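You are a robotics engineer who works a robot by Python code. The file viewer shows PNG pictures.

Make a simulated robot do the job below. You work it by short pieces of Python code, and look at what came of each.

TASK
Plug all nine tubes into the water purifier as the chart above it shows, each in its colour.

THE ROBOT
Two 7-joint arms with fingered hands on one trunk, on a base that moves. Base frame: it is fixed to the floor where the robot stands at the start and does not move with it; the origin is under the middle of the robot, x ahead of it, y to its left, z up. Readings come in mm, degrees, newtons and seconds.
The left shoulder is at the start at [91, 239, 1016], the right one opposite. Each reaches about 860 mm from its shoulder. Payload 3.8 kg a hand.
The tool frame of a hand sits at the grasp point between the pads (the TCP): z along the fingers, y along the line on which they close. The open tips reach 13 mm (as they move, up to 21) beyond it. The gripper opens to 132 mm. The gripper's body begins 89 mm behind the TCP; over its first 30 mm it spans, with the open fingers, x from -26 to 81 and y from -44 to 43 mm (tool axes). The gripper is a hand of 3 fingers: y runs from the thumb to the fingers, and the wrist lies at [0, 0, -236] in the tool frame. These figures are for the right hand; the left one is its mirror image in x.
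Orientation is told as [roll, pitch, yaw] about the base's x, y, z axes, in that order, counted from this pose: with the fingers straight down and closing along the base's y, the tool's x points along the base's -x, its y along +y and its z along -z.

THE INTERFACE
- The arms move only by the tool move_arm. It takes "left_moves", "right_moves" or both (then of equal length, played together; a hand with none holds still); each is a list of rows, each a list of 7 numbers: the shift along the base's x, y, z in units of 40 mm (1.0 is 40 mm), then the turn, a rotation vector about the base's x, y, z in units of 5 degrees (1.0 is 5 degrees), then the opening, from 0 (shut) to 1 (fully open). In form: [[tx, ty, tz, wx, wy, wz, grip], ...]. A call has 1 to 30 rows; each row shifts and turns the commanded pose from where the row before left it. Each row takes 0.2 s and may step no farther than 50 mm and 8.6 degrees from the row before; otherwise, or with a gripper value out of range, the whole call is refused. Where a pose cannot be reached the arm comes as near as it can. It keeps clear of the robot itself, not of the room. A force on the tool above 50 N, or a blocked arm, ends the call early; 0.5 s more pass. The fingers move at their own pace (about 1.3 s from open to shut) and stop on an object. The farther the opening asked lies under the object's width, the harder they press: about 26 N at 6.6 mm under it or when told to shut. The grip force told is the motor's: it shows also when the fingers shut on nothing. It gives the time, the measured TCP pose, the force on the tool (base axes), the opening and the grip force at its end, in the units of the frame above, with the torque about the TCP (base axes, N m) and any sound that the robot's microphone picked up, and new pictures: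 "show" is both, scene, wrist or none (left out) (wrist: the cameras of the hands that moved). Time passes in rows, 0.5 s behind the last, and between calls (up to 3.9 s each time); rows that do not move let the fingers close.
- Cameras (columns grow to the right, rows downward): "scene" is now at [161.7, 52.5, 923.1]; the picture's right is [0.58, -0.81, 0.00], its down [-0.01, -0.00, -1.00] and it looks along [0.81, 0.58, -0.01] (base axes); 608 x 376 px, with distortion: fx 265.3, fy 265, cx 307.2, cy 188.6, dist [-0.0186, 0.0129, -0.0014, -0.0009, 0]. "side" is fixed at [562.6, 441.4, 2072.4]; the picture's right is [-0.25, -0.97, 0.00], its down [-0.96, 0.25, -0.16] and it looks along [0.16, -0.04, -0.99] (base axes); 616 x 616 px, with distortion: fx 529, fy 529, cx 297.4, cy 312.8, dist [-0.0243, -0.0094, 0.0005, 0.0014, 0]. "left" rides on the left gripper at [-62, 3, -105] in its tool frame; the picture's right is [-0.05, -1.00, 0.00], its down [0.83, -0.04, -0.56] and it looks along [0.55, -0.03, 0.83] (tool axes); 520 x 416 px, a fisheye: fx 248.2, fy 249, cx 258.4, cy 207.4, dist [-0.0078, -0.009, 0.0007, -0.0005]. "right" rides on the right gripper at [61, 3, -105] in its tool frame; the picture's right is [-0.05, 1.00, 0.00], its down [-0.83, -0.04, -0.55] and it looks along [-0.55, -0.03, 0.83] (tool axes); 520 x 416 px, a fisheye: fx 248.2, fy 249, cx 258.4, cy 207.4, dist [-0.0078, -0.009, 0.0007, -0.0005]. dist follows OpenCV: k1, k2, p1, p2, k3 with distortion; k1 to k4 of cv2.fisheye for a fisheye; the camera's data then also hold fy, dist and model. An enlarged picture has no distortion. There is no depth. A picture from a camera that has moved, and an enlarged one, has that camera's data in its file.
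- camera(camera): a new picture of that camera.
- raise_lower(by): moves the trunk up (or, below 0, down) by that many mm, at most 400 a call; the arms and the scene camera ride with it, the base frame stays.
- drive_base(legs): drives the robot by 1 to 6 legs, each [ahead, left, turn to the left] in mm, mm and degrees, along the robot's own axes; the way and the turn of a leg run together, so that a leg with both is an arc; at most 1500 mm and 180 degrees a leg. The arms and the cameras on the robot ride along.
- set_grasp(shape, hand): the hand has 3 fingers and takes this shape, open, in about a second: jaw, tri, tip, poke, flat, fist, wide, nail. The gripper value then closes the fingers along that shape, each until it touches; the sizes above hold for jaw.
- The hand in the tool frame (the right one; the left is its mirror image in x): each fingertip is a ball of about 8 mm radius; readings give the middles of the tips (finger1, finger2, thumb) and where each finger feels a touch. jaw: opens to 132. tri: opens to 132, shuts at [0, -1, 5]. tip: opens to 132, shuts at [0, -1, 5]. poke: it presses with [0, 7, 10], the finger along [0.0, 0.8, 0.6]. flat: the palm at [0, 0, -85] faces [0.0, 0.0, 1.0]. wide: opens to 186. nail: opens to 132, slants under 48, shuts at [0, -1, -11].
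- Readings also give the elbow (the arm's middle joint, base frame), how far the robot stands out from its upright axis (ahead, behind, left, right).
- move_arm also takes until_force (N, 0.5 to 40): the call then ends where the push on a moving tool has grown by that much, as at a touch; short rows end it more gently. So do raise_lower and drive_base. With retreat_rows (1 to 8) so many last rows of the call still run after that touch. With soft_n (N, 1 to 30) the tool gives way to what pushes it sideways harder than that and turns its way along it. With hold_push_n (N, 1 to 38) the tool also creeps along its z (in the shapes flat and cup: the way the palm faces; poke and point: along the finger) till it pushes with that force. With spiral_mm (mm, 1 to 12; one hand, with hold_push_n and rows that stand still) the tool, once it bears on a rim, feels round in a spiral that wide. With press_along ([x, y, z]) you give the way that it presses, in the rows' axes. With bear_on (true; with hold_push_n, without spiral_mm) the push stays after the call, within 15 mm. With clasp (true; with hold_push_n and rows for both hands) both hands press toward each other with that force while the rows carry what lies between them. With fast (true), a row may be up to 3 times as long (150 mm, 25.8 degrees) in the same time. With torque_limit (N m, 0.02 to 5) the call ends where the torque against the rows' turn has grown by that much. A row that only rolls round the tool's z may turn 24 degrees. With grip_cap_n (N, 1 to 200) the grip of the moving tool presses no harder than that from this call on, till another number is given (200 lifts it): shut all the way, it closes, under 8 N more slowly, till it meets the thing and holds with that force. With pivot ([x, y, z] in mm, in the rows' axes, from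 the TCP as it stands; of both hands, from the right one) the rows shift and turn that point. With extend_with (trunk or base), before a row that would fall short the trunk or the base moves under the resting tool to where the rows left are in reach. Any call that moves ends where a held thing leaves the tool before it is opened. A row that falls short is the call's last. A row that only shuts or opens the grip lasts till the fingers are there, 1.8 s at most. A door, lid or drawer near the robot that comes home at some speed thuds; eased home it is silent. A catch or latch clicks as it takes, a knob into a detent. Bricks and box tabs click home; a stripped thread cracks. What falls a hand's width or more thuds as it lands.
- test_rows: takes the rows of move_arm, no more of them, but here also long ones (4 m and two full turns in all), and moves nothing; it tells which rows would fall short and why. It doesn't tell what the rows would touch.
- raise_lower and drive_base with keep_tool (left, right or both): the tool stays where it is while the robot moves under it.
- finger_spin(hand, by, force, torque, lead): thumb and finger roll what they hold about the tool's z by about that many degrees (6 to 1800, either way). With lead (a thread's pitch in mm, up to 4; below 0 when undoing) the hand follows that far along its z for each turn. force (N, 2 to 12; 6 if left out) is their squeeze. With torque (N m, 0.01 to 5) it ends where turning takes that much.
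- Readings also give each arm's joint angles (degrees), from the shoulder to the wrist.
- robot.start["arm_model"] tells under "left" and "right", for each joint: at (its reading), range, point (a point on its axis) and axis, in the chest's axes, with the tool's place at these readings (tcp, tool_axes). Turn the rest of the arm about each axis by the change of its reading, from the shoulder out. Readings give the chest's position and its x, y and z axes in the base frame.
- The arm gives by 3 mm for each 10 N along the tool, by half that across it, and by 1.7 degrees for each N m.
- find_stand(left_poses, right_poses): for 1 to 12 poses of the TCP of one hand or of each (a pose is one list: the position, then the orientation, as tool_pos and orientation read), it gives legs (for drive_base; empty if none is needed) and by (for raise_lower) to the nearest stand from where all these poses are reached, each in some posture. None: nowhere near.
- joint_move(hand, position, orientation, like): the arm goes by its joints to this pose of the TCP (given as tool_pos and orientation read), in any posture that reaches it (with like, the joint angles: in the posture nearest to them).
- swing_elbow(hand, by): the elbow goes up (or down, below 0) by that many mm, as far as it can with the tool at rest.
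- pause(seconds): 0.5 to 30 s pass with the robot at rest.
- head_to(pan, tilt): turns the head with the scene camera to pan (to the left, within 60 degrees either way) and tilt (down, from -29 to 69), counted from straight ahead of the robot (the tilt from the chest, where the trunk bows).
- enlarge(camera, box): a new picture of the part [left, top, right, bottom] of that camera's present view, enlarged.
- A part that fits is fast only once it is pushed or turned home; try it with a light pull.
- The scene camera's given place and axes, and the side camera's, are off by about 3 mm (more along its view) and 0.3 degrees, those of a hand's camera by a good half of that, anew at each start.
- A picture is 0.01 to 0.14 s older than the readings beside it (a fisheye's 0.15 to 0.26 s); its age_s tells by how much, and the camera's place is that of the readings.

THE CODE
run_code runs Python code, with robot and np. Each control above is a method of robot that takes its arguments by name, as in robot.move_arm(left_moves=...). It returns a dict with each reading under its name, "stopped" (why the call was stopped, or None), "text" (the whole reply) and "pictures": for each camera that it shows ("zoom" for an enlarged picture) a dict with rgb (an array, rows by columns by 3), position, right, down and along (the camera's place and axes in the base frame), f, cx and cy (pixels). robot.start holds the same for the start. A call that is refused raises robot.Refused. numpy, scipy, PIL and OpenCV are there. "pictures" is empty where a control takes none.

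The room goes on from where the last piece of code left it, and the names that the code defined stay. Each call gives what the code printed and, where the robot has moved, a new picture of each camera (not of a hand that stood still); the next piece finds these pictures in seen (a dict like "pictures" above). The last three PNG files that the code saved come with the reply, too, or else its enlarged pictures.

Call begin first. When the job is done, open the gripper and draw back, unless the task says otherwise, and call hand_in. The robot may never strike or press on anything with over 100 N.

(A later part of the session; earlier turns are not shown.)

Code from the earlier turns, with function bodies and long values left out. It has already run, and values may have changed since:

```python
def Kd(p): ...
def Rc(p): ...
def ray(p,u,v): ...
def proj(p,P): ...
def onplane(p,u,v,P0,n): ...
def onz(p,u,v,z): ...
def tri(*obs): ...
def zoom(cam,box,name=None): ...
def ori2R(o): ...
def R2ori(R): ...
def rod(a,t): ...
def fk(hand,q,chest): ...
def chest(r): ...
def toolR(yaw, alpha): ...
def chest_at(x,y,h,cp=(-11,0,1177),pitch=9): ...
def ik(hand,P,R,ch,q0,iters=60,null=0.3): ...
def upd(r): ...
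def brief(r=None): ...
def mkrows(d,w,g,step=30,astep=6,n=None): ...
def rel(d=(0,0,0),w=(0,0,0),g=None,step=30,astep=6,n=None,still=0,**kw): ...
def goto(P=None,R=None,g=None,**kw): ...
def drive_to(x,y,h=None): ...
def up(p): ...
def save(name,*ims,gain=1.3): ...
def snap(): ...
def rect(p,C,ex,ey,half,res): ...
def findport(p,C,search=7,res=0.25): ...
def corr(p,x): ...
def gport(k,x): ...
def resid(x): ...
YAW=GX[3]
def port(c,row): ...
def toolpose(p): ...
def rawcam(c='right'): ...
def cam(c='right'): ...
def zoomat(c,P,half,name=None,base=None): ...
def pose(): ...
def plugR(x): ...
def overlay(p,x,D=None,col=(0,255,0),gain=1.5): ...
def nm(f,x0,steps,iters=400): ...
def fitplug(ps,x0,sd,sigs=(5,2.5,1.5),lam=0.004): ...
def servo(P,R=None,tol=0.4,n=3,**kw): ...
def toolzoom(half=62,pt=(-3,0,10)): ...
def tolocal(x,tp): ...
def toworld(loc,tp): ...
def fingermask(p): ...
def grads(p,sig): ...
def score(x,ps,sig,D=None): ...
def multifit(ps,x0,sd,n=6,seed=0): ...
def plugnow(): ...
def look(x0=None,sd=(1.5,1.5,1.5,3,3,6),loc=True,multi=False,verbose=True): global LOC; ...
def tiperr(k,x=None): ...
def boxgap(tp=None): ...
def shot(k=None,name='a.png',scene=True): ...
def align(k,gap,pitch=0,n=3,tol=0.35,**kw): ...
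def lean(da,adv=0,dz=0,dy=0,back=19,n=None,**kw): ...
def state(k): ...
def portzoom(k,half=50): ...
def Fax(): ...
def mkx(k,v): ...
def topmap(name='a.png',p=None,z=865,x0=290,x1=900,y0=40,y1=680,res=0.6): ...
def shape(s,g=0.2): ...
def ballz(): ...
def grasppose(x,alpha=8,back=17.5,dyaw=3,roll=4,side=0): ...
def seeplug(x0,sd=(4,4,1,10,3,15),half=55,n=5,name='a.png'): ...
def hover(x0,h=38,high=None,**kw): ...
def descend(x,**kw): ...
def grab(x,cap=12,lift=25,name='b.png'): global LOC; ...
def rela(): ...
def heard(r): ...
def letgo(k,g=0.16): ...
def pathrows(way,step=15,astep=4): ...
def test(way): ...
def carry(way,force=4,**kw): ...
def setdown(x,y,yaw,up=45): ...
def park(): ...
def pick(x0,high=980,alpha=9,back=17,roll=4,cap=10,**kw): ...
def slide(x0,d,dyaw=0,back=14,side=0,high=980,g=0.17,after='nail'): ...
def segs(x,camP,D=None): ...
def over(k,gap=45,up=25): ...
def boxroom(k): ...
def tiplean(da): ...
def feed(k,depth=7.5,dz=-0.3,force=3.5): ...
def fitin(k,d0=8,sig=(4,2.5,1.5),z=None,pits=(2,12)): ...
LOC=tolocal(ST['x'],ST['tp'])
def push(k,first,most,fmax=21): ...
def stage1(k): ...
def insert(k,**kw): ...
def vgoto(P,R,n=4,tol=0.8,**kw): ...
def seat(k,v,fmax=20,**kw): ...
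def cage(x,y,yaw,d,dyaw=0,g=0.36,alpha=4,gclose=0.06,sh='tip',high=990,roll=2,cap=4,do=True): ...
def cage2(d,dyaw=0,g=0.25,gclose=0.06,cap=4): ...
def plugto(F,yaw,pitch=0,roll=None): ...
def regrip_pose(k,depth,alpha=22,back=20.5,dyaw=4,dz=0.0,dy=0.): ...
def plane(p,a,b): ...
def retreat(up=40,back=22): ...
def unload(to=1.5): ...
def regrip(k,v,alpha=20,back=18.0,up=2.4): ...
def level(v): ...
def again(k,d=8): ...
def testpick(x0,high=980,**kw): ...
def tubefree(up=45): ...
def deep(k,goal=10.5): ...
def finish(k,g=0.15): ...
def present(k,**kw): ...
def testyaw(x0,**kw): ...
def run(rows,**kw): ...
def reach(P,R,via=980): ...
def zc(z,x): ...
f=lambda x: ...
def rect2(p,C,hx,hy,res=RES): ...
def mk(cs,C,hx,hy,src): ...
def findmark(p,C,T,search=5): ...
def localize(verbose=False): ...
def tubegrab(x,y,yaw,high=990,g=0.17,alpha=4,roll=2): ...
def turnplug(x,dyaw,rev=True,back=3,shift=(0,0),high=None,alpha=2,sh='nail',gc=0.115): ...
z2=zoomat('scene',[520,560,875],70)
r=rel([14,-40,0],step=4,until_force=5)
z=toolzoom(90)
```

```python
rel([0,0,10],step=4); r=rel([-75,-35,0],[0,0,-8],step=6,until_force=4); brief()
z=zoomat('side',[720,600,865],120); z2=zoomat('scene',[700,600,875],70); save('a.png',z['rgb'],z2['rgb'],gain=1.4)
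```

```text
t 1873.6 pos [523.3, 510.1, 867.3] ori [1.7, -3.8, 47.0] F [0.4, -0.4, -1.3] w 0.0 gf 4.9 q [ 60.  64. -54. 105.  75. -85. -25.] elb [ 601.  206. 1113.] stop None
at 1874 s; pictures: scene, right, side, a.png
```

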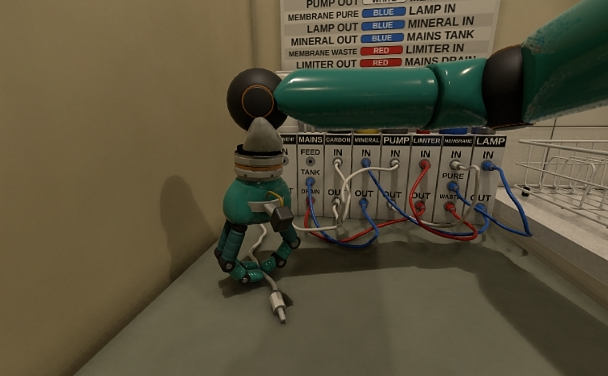

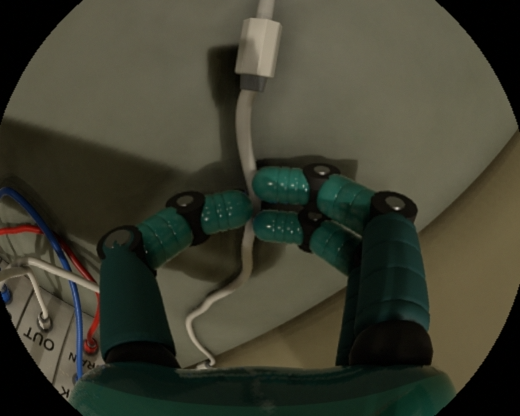

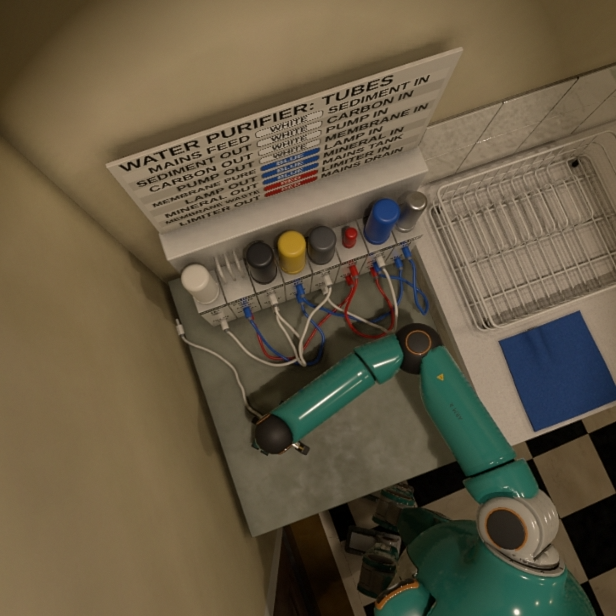

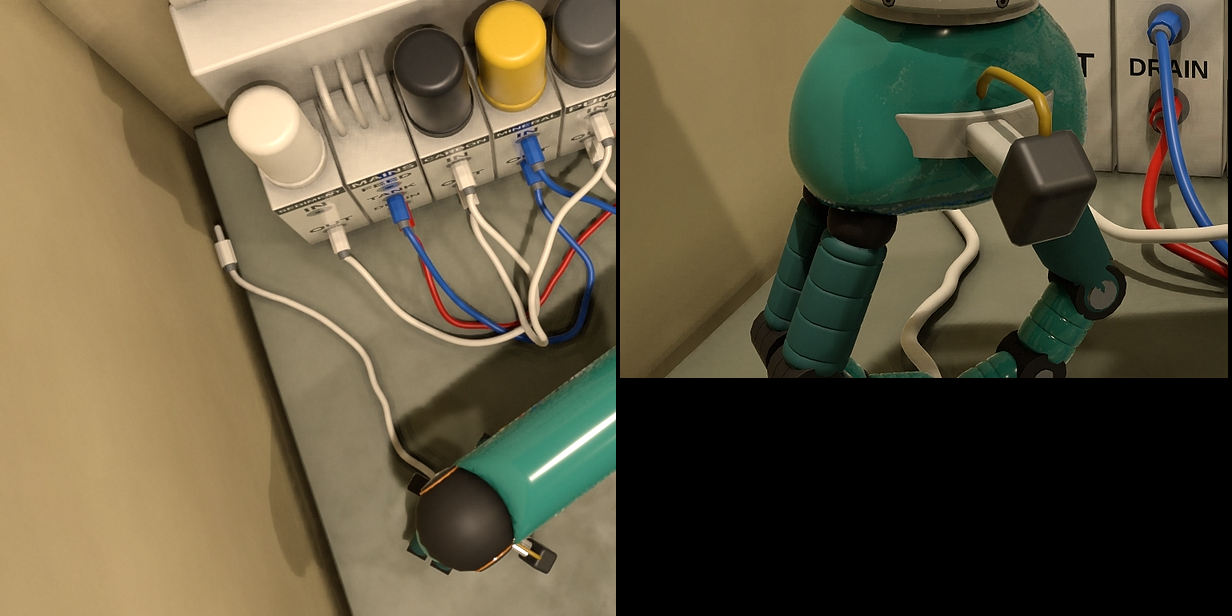

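```python
r=rel([-45,-70,0],[0,0,-7],step=6,until_force=4); brief()
z=zoomat('side',[680,570,865],120); save('a.png',z['rgb'],gain=1.4)
```

```text
t 1877.5 pos [479.0, 440.0, 866.4] ori [1.7, -4.1, 39.9] F [1.0, 0.0, 0.2] w 0.0 gf 5.0 q [ 53.  71. -52. 124.  73. -86.  -7.] elb [ 611.  157. 1120.] stop None
at 1877 s; pictures: scene, right, side, a.png
```

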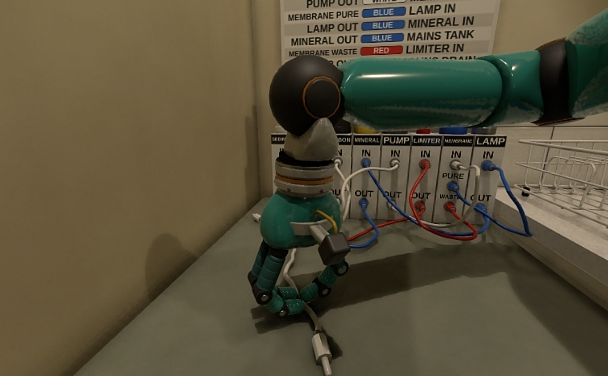

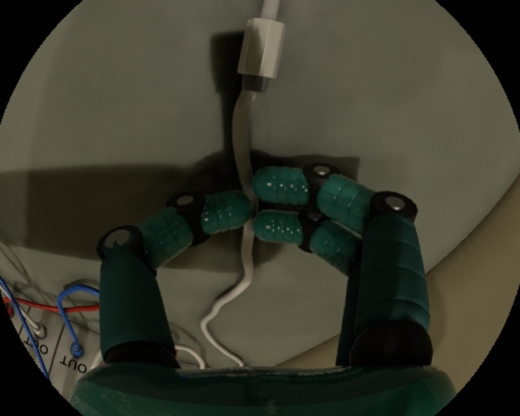

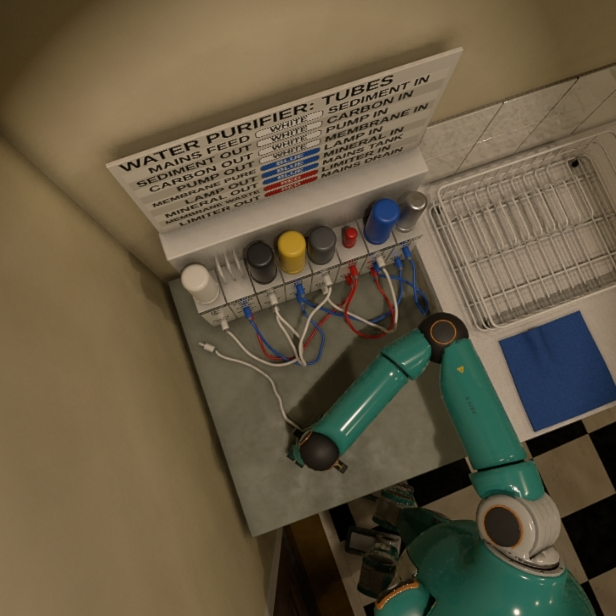

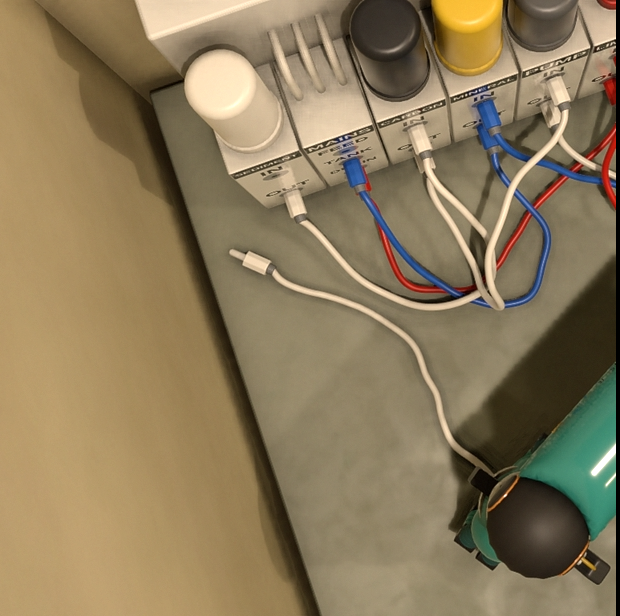

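```python
rows=mkrows([-30,-75,0],[0,0,3],0,6,6)+mkrows([25,-70,0],[0,0,5],0,6,6)
print(robot.test_rows(right_moves=[[-30/40,-75/40,0,0,0,0.6,0],[25/40,-70/40,0,0,0,1,0]])['text'].split('\n')[0][:250])
r=rel([-30,-70,0],[0,0,3],step=6,until_force=4); brief()
topmap('c.png')
```

```text
every row is in reach
t 1881.0 pos [449.2, 370.4, 867.8] ori [2.0, -3.7, 42.6] F [0.4, -0.2, -0.3] w 0.0 gf 4.7 q [ 46.  80. -51. 139.  71. -82.  -2.] elb [ 610.  111. 1141.] stop None
at 1881 s; pictures: scene, right, side, c.png
```

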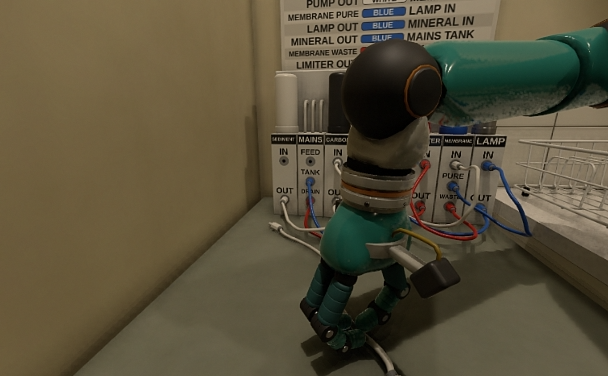

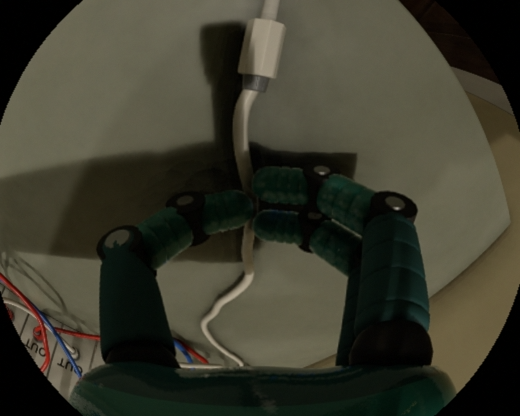

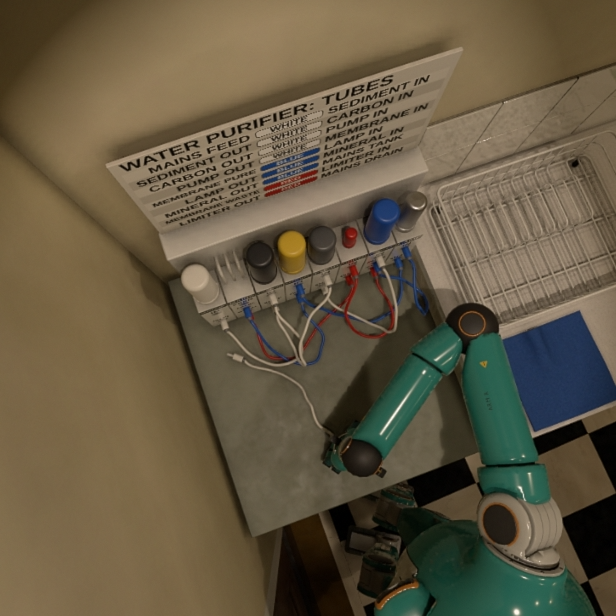

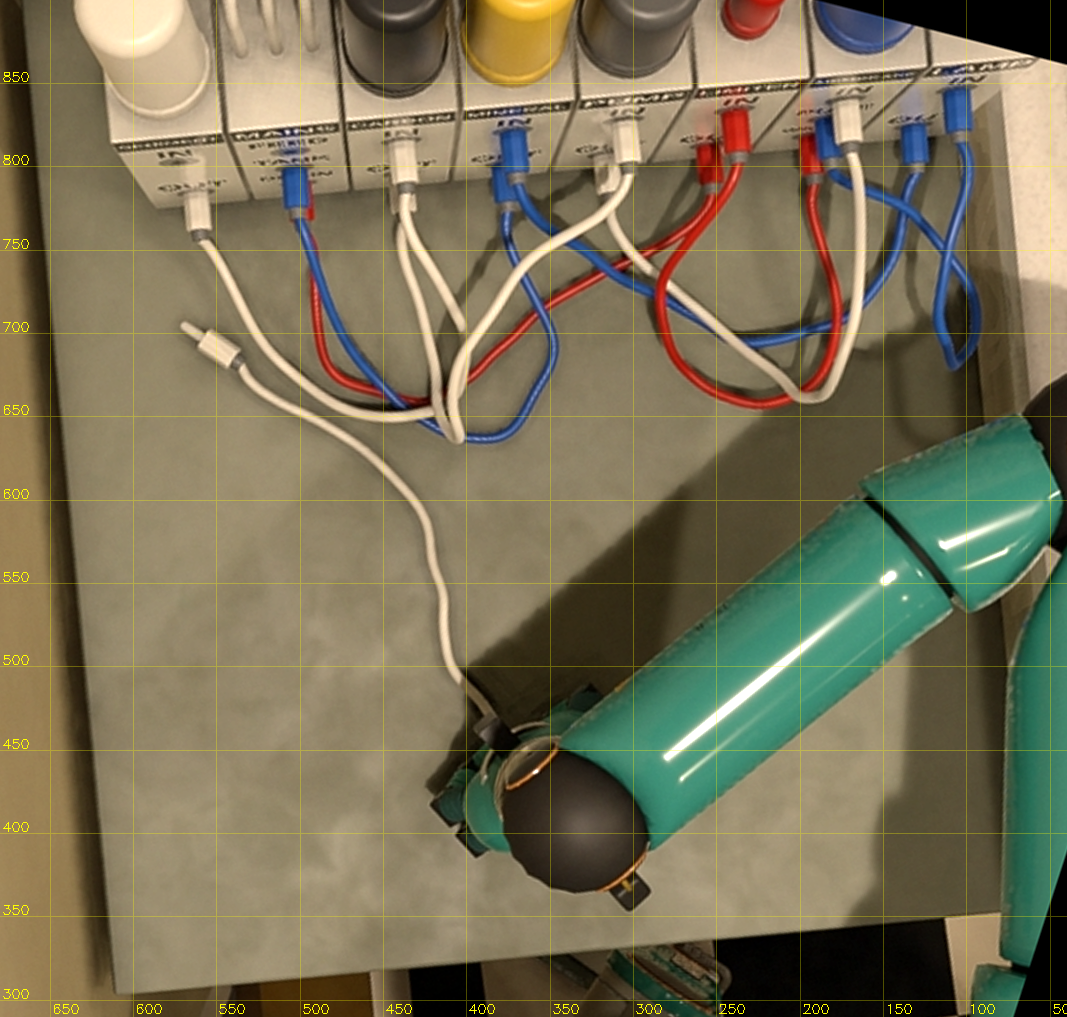

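```python
print(robot.test_rows(right_moves=[[0,0,0,0,0,4,0],[25/40,-70/40,0,0,0,4,0]])['text'].split('\n')[0][:250])
r=rel([0,0,0],[0,0,20],astep=3,until_force=4)
r=rel([25,-70,0],[0,0,20],step=6,astep=3,until_force=4); brief()
topmap('c.png')
```

```text
every row is in reach
t 1886.6 pos [473.0, 298.7, 866.7] ori [1.7, -4.2, 83.0] F [-0.2, 0.1, -0.2] w 0.0 gf 5.0 q [ 35. 100. -50. 144.  74. -63. -52.] elb [ 591.   32. 1224.] stop None
at 1887 s; pictures: scene, right, side, c.png
```

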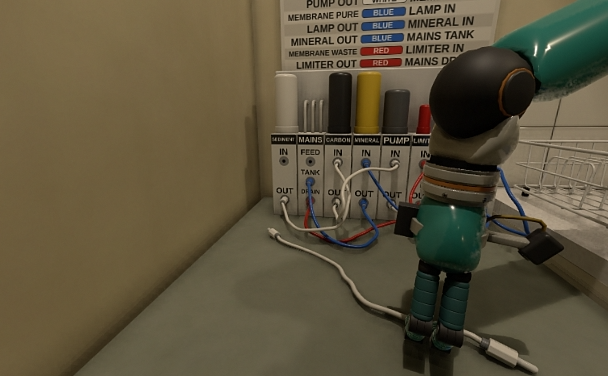

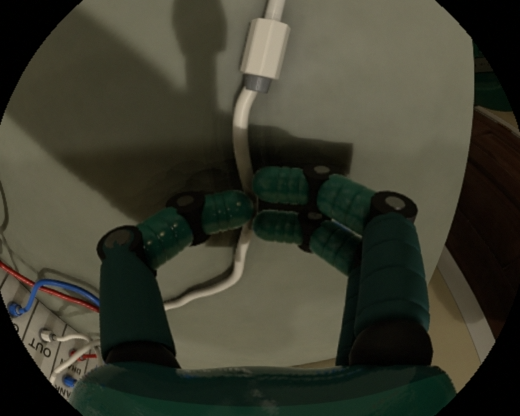

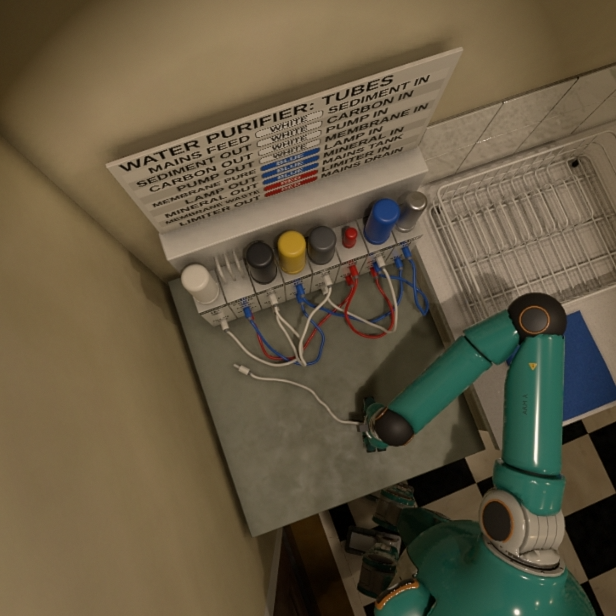

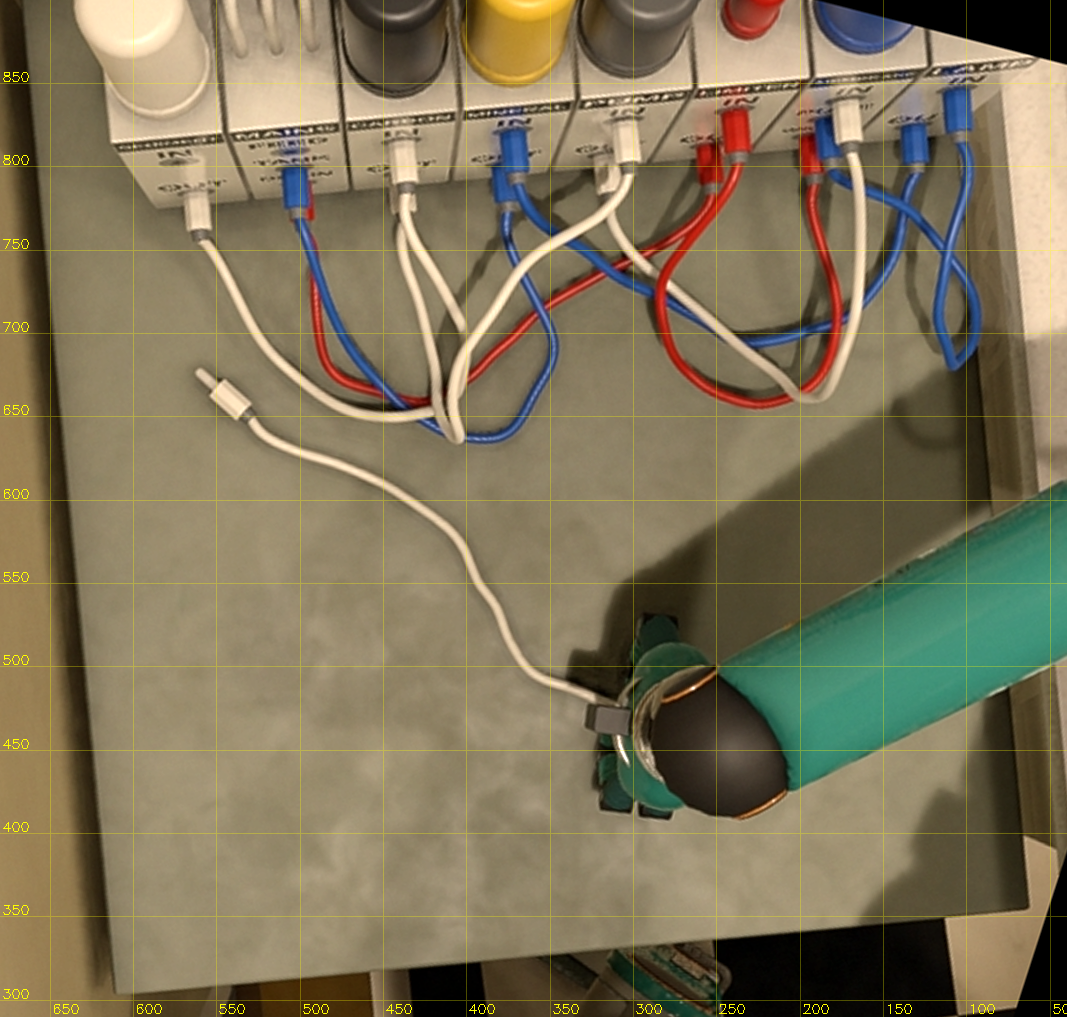

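```python
r=rel([15,-25,0],step=6,until_force=4)
tubefree(); goto([560,300,1000]); park(); topmap('c.png')
```

```text
STOPPED stopped in row 5 (right hand): the force on the tool changed by as much as was asked; the commanded pose now lies on the row's line, as far along as the tool got
at 1897 s; pictures: scene, right, side, c.png
```

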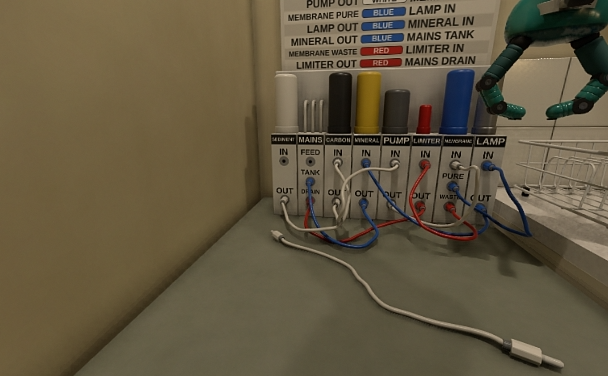

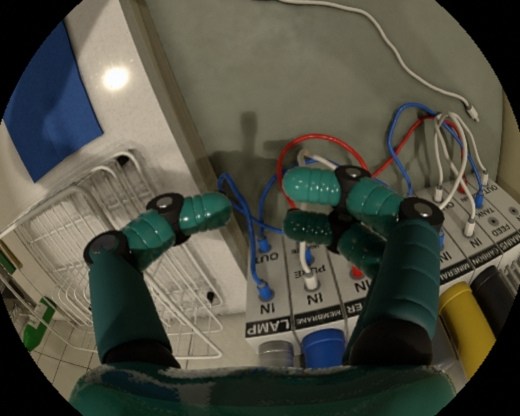

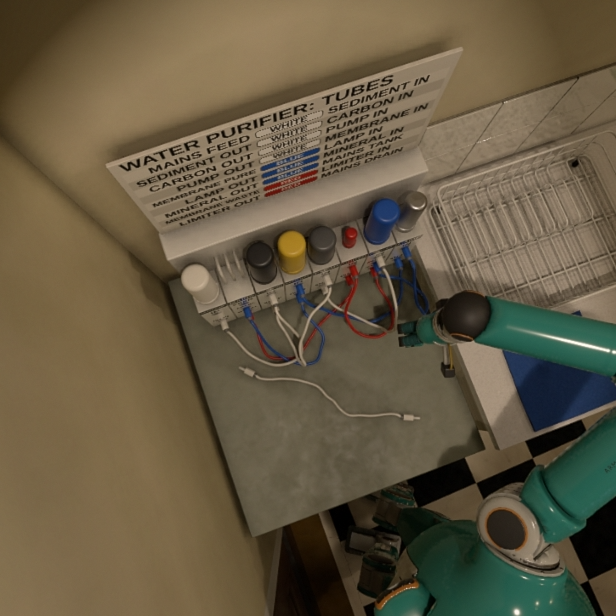

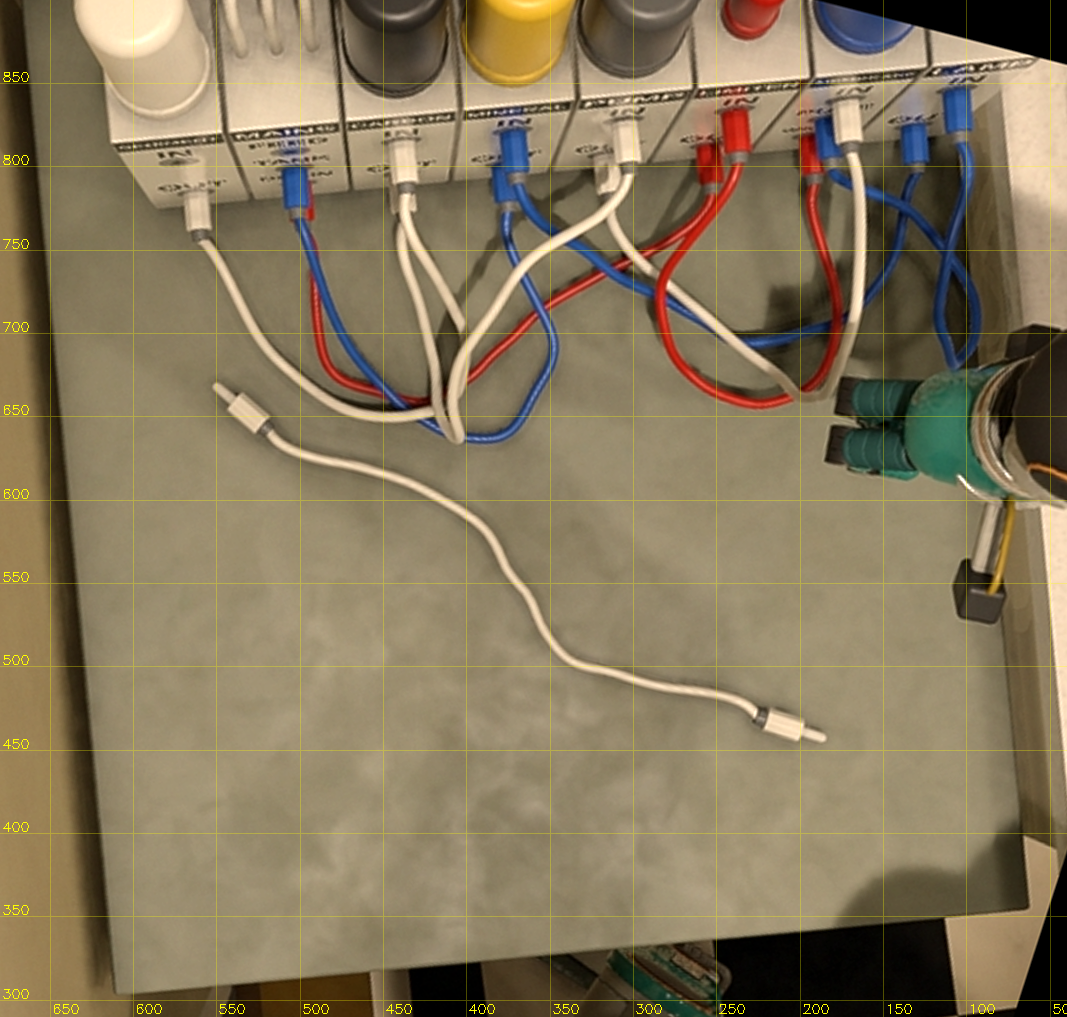

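```python
ok=tubegrab(563,377,28,high=1010)
if ok:
    rel([0,0,8],step=4); r=rel([-75,-12,0],[0,0,8],step=6,until_force=4); brief()
    tubefree(); goto([560,330,1000]); park(); topmap('c.png')
```

```text
STOPPED stopped in row 12 (right hand): the force on the tool changed by as much as was asked; the commanded pose now lies on the row's line, as far along as the tool got
[563.82 376.61 858.18] [None, None, [2.4, -19.0, -3.1]]
0.0 [[15.8, 1.2, -2.9], None, [4.7, -4.6, -1.7]]
t 1915.8 pos [489.1, 366.0, 865.6] ori [2.1, -4.1, 35.8] F [1.1, 0.3, 0.2] w 0.0 gf 4.8 q [ 48.  86. -55. 135.  73. -75.  -2.] elb [ 611.   89. 1172.] stop None
STOPPED stopped in row 5 (right hand): the force on the tool changed by as much as was asked; the commanded pose now lies on the row's line, as far along as the tool got
at 1923 s; pictures: scene, side, b.png, c.png
```

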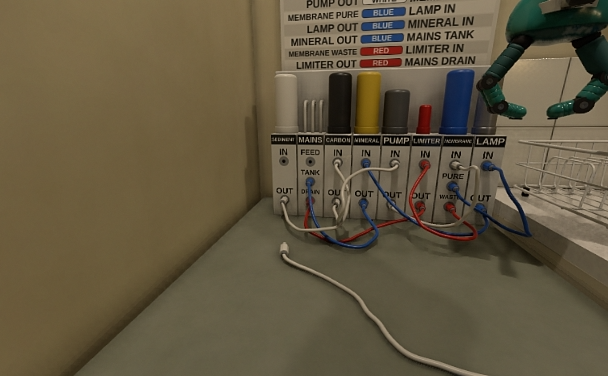

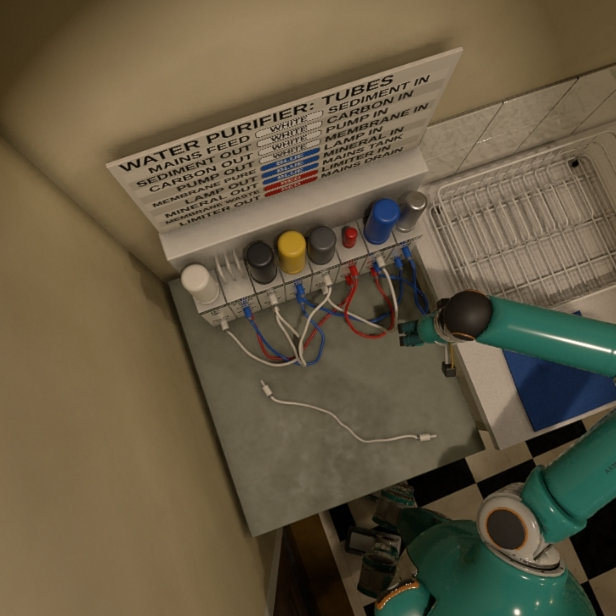

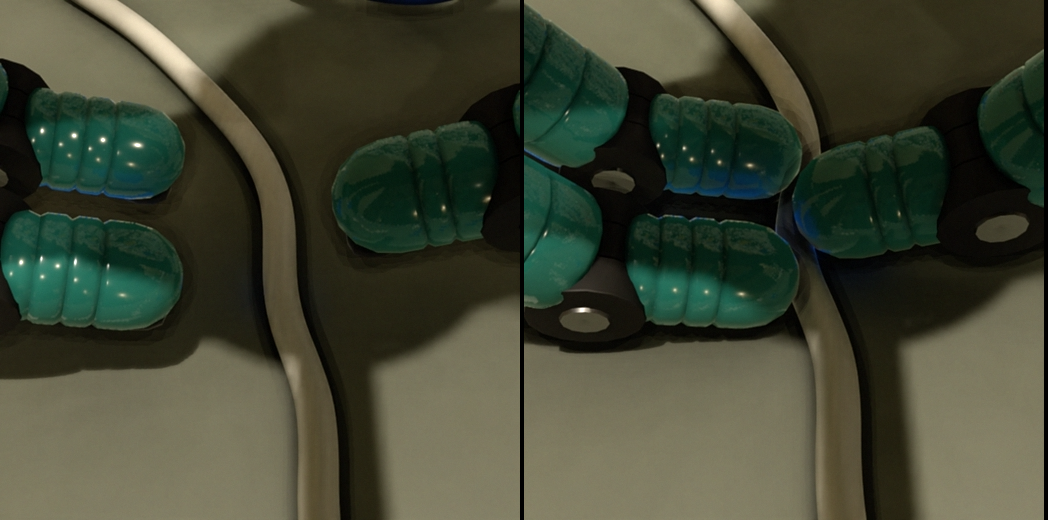

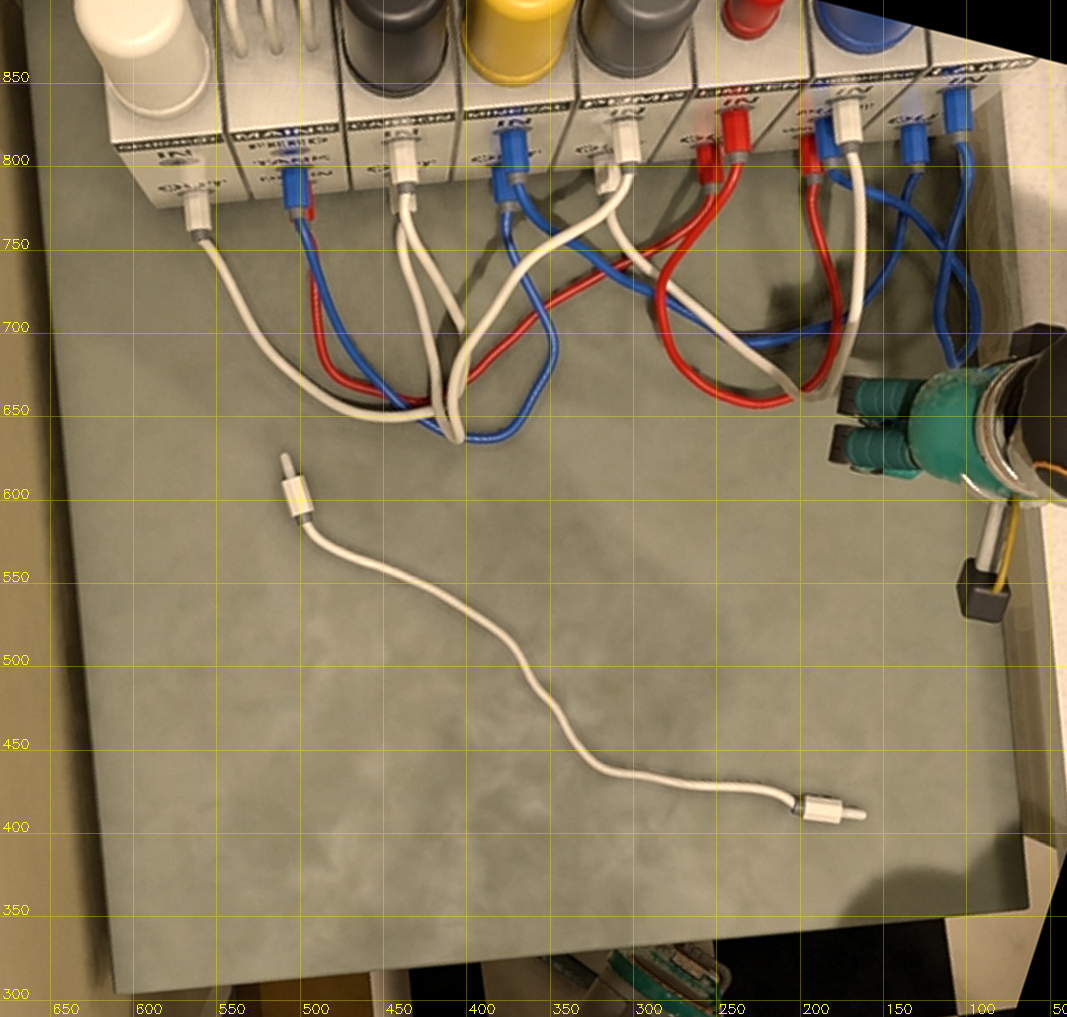

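```python
goto([560,450,1010],toolR(20,5)); rel(g=0.19)
x=pick([615,505,865,17,0,0],high=960,alpha=11,back=18,roll=4); brief(); print(rela(),LOC[0])
```

```text
seen [614.5  504.24 865.51  17.78   0.86  18.28] [np.float64(0.69), np.float64(0.69), np.float64(0.68), np.float64(0.62), np.float64(0.61)]
seen [615.2  502.5  865.63  17.62   0.33  18.26] [np.float64(0.68), np.float64(0.68)]
STOPPED stopped in row 6 (right hand): the force on the tool changed by as much as was asked; the commanded pose now lies on the row's line, as far along as the tool got
down: off [-0.28 -0.03  0.71] None
w 9.3 gf 9.6 [[11.8, 11.2, -12.0], [-12.1, 11.7, -10.8], [-0.2, -14.7, -13.0]] [[10.2, 5.6, -10.0], [-10.8, 5.4, -10.4], [-0.1, -7.9, -11.1]]
plug [615.56 503.14 866.    16.2   -0.05  15.04] score 0.61 loc [-17.66  -1.91  -3.61] rel alpha 11.2 rel yaw -4.5
w 8.6 [[10.6, 5.4, -11.8], [-11.3, 4.7, -8.0], [-0.3, -8.8, -10.5]] None
plug [616.17 502.64 887.42  15.48  -1.62  15.84] score 0.46 loc [-17.64  -2.2   -2.2 ] rel alpha 12.7 rel yaw -5.4
t 1935.7 pos [600.1, 501.7, 882.2] ori [4.3, -11.3, 20.0] F [0.0, -0.6, -0.2] w 8.6 gf 9.4 q [ 57.  70. -51. 104.  69. -82.  -4.] elb [ 612.  173. 1131.] stop None
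   > right_touch: [[10.6, 5.4, -11.8], [-11.3, 4.7, -8.0], [-0.3, -8.8, -10.5]]
12.716845783206095 [-17.64  -2.2   -2.2 ]
at 1936 s; pictures: scene, right, side, a.png, b.png
```

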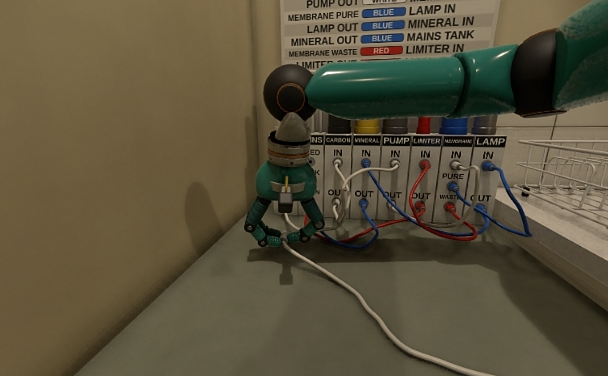

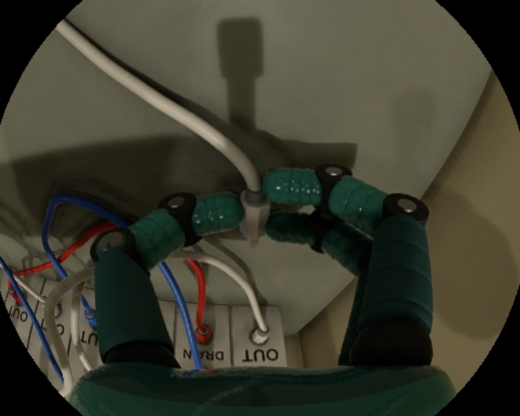

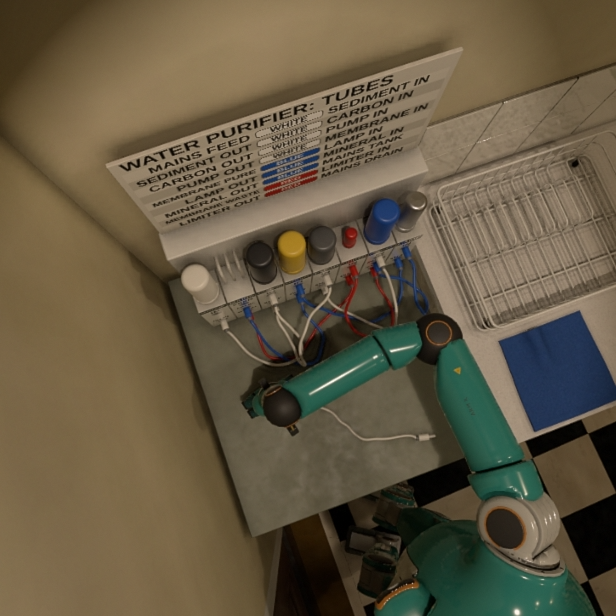

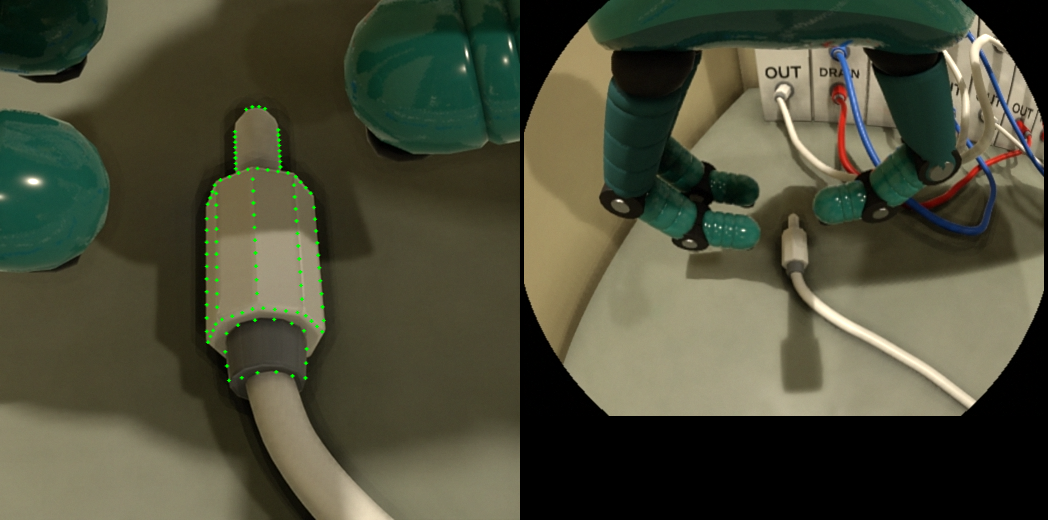

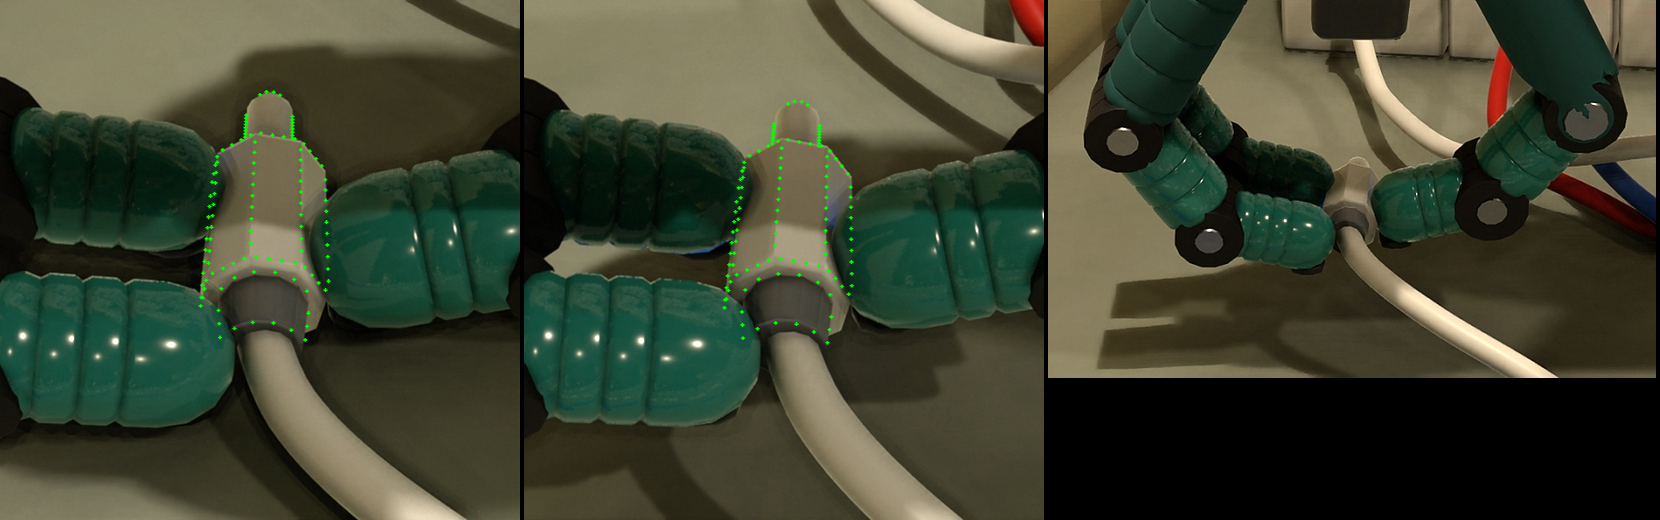

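```python
k=(0,2); print(port(*k),over(k,gap=45,up=20))
carry([[600,530,960,12],[640,555,1010,YAW],over(k,gap=45,up=20)],step=12)
present(k,want=11); brief()
```

```text
[778.59 556.66 988.85] [np.float64(733.802273108205), np.float64(552.3067177258707), np.float64(1008.8496475828343), np.float64(5.555479214842822)]
carried to [ 733.05  554.06 1008.89    5.45   -0.43   10.37] w 8.1 q [ 78.  61. -51.  67.  71. -98. -22.] None
tip [-20.67  -0.21  -0.32] yaw,pitch [6.23 2.27] box 25.4 F [0.4, -0.1, -0.3]
tip [-3.51  0.47 -1.37] yaw,pitch [6.05 0.56] box 9.1 F [0.2, -0.2, -0.3]
tip [-3.68  0.06  0.79] yaw,pitch [5.77 2.03] box 12.1 F [1.0, 0.4, 0.7]
tip [-3.91  0.12  0.89] yaw,pitch [5.78 1.94] box 12.1 F [-0.5, -0.3, -1.2]
rel 10.6 [-18.58  -2.9   -2.06] 7.9 score 0.56
t 1952.1 pos [741.8, 555.0, 982.7] ori [-1.2, -12.4, 11.9] F [-0.5, -0.3, -1.2] w 7.9 gf 10.3 q [ 78.  59. -52.  60.  69. -94. -27.] elb [ 591.  270. 1177.] stop None
   > right_touch: [[9.9, 4.3, -11.1], [-9.0, 4.1, -8.3], [-0.8, -9.5, -10.0]]
at 1952 s; pictures: scene, right, side, a.png
```

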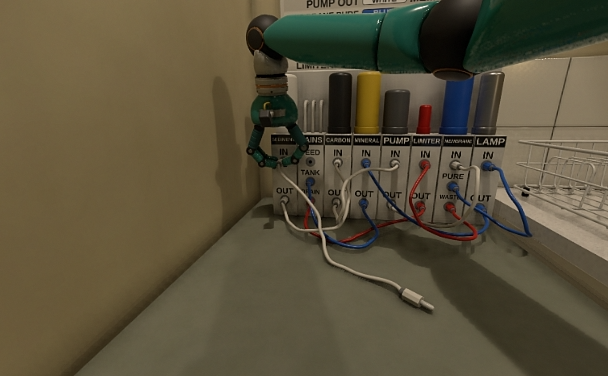

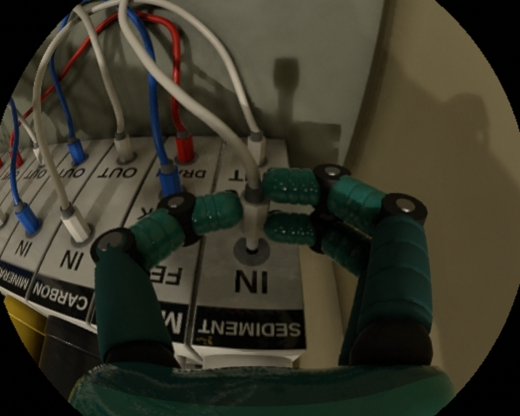

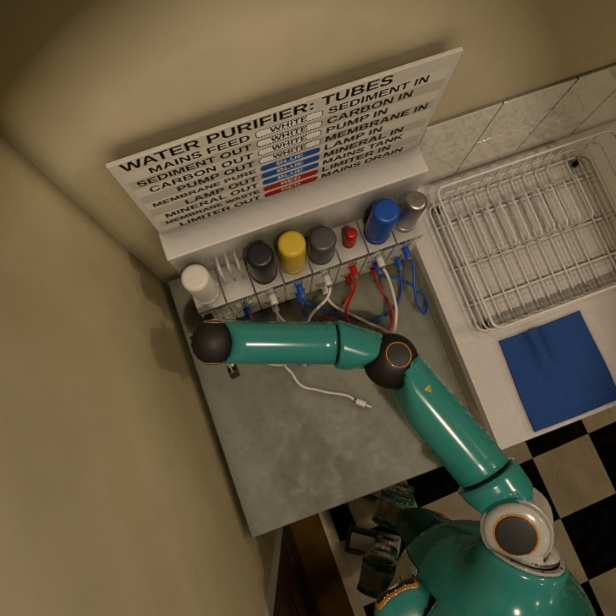

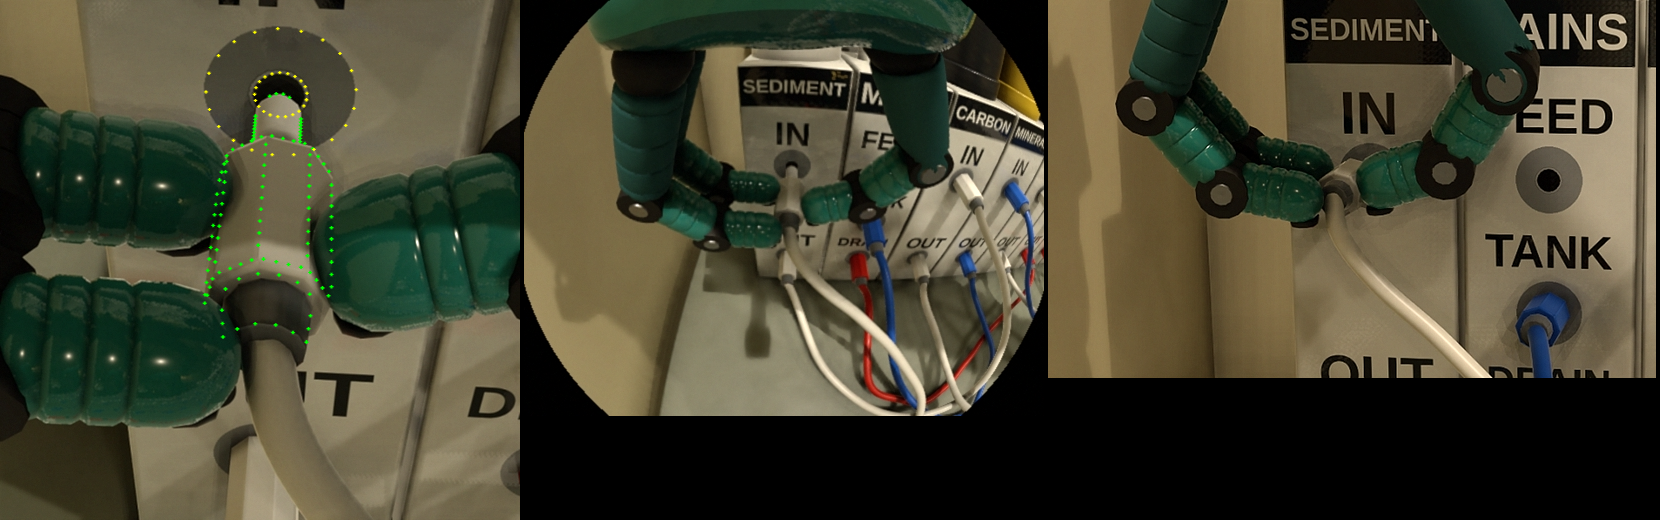

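```python
d=deep(k); print(d)
```

```text
tip [7.72 0.38 0.09] yaw,pitch [5.55 4.65] box -0.4 rel a 7.9 loc [-17.7   -2.65  -2.02] F [-3.02 -0.48 -0.43] w 7.5 gf 10.1 []
tip [11.7   0.49  0.4 ] yaw,pitch [6.59 4.46] box -4.4 rel a 8.1 loc [-17.65  -2.04  -1.84] F [-3.3   0.19 -0.38] w 7.4 gf 10.1 []
[[10.7, 4.4, -11.5], [-10.3, 4.5, -7.1], [-0.6, -7.3, -9.7]]
11.701299798771094
at 1957 s; pictures: scene, right, side, a.png
```

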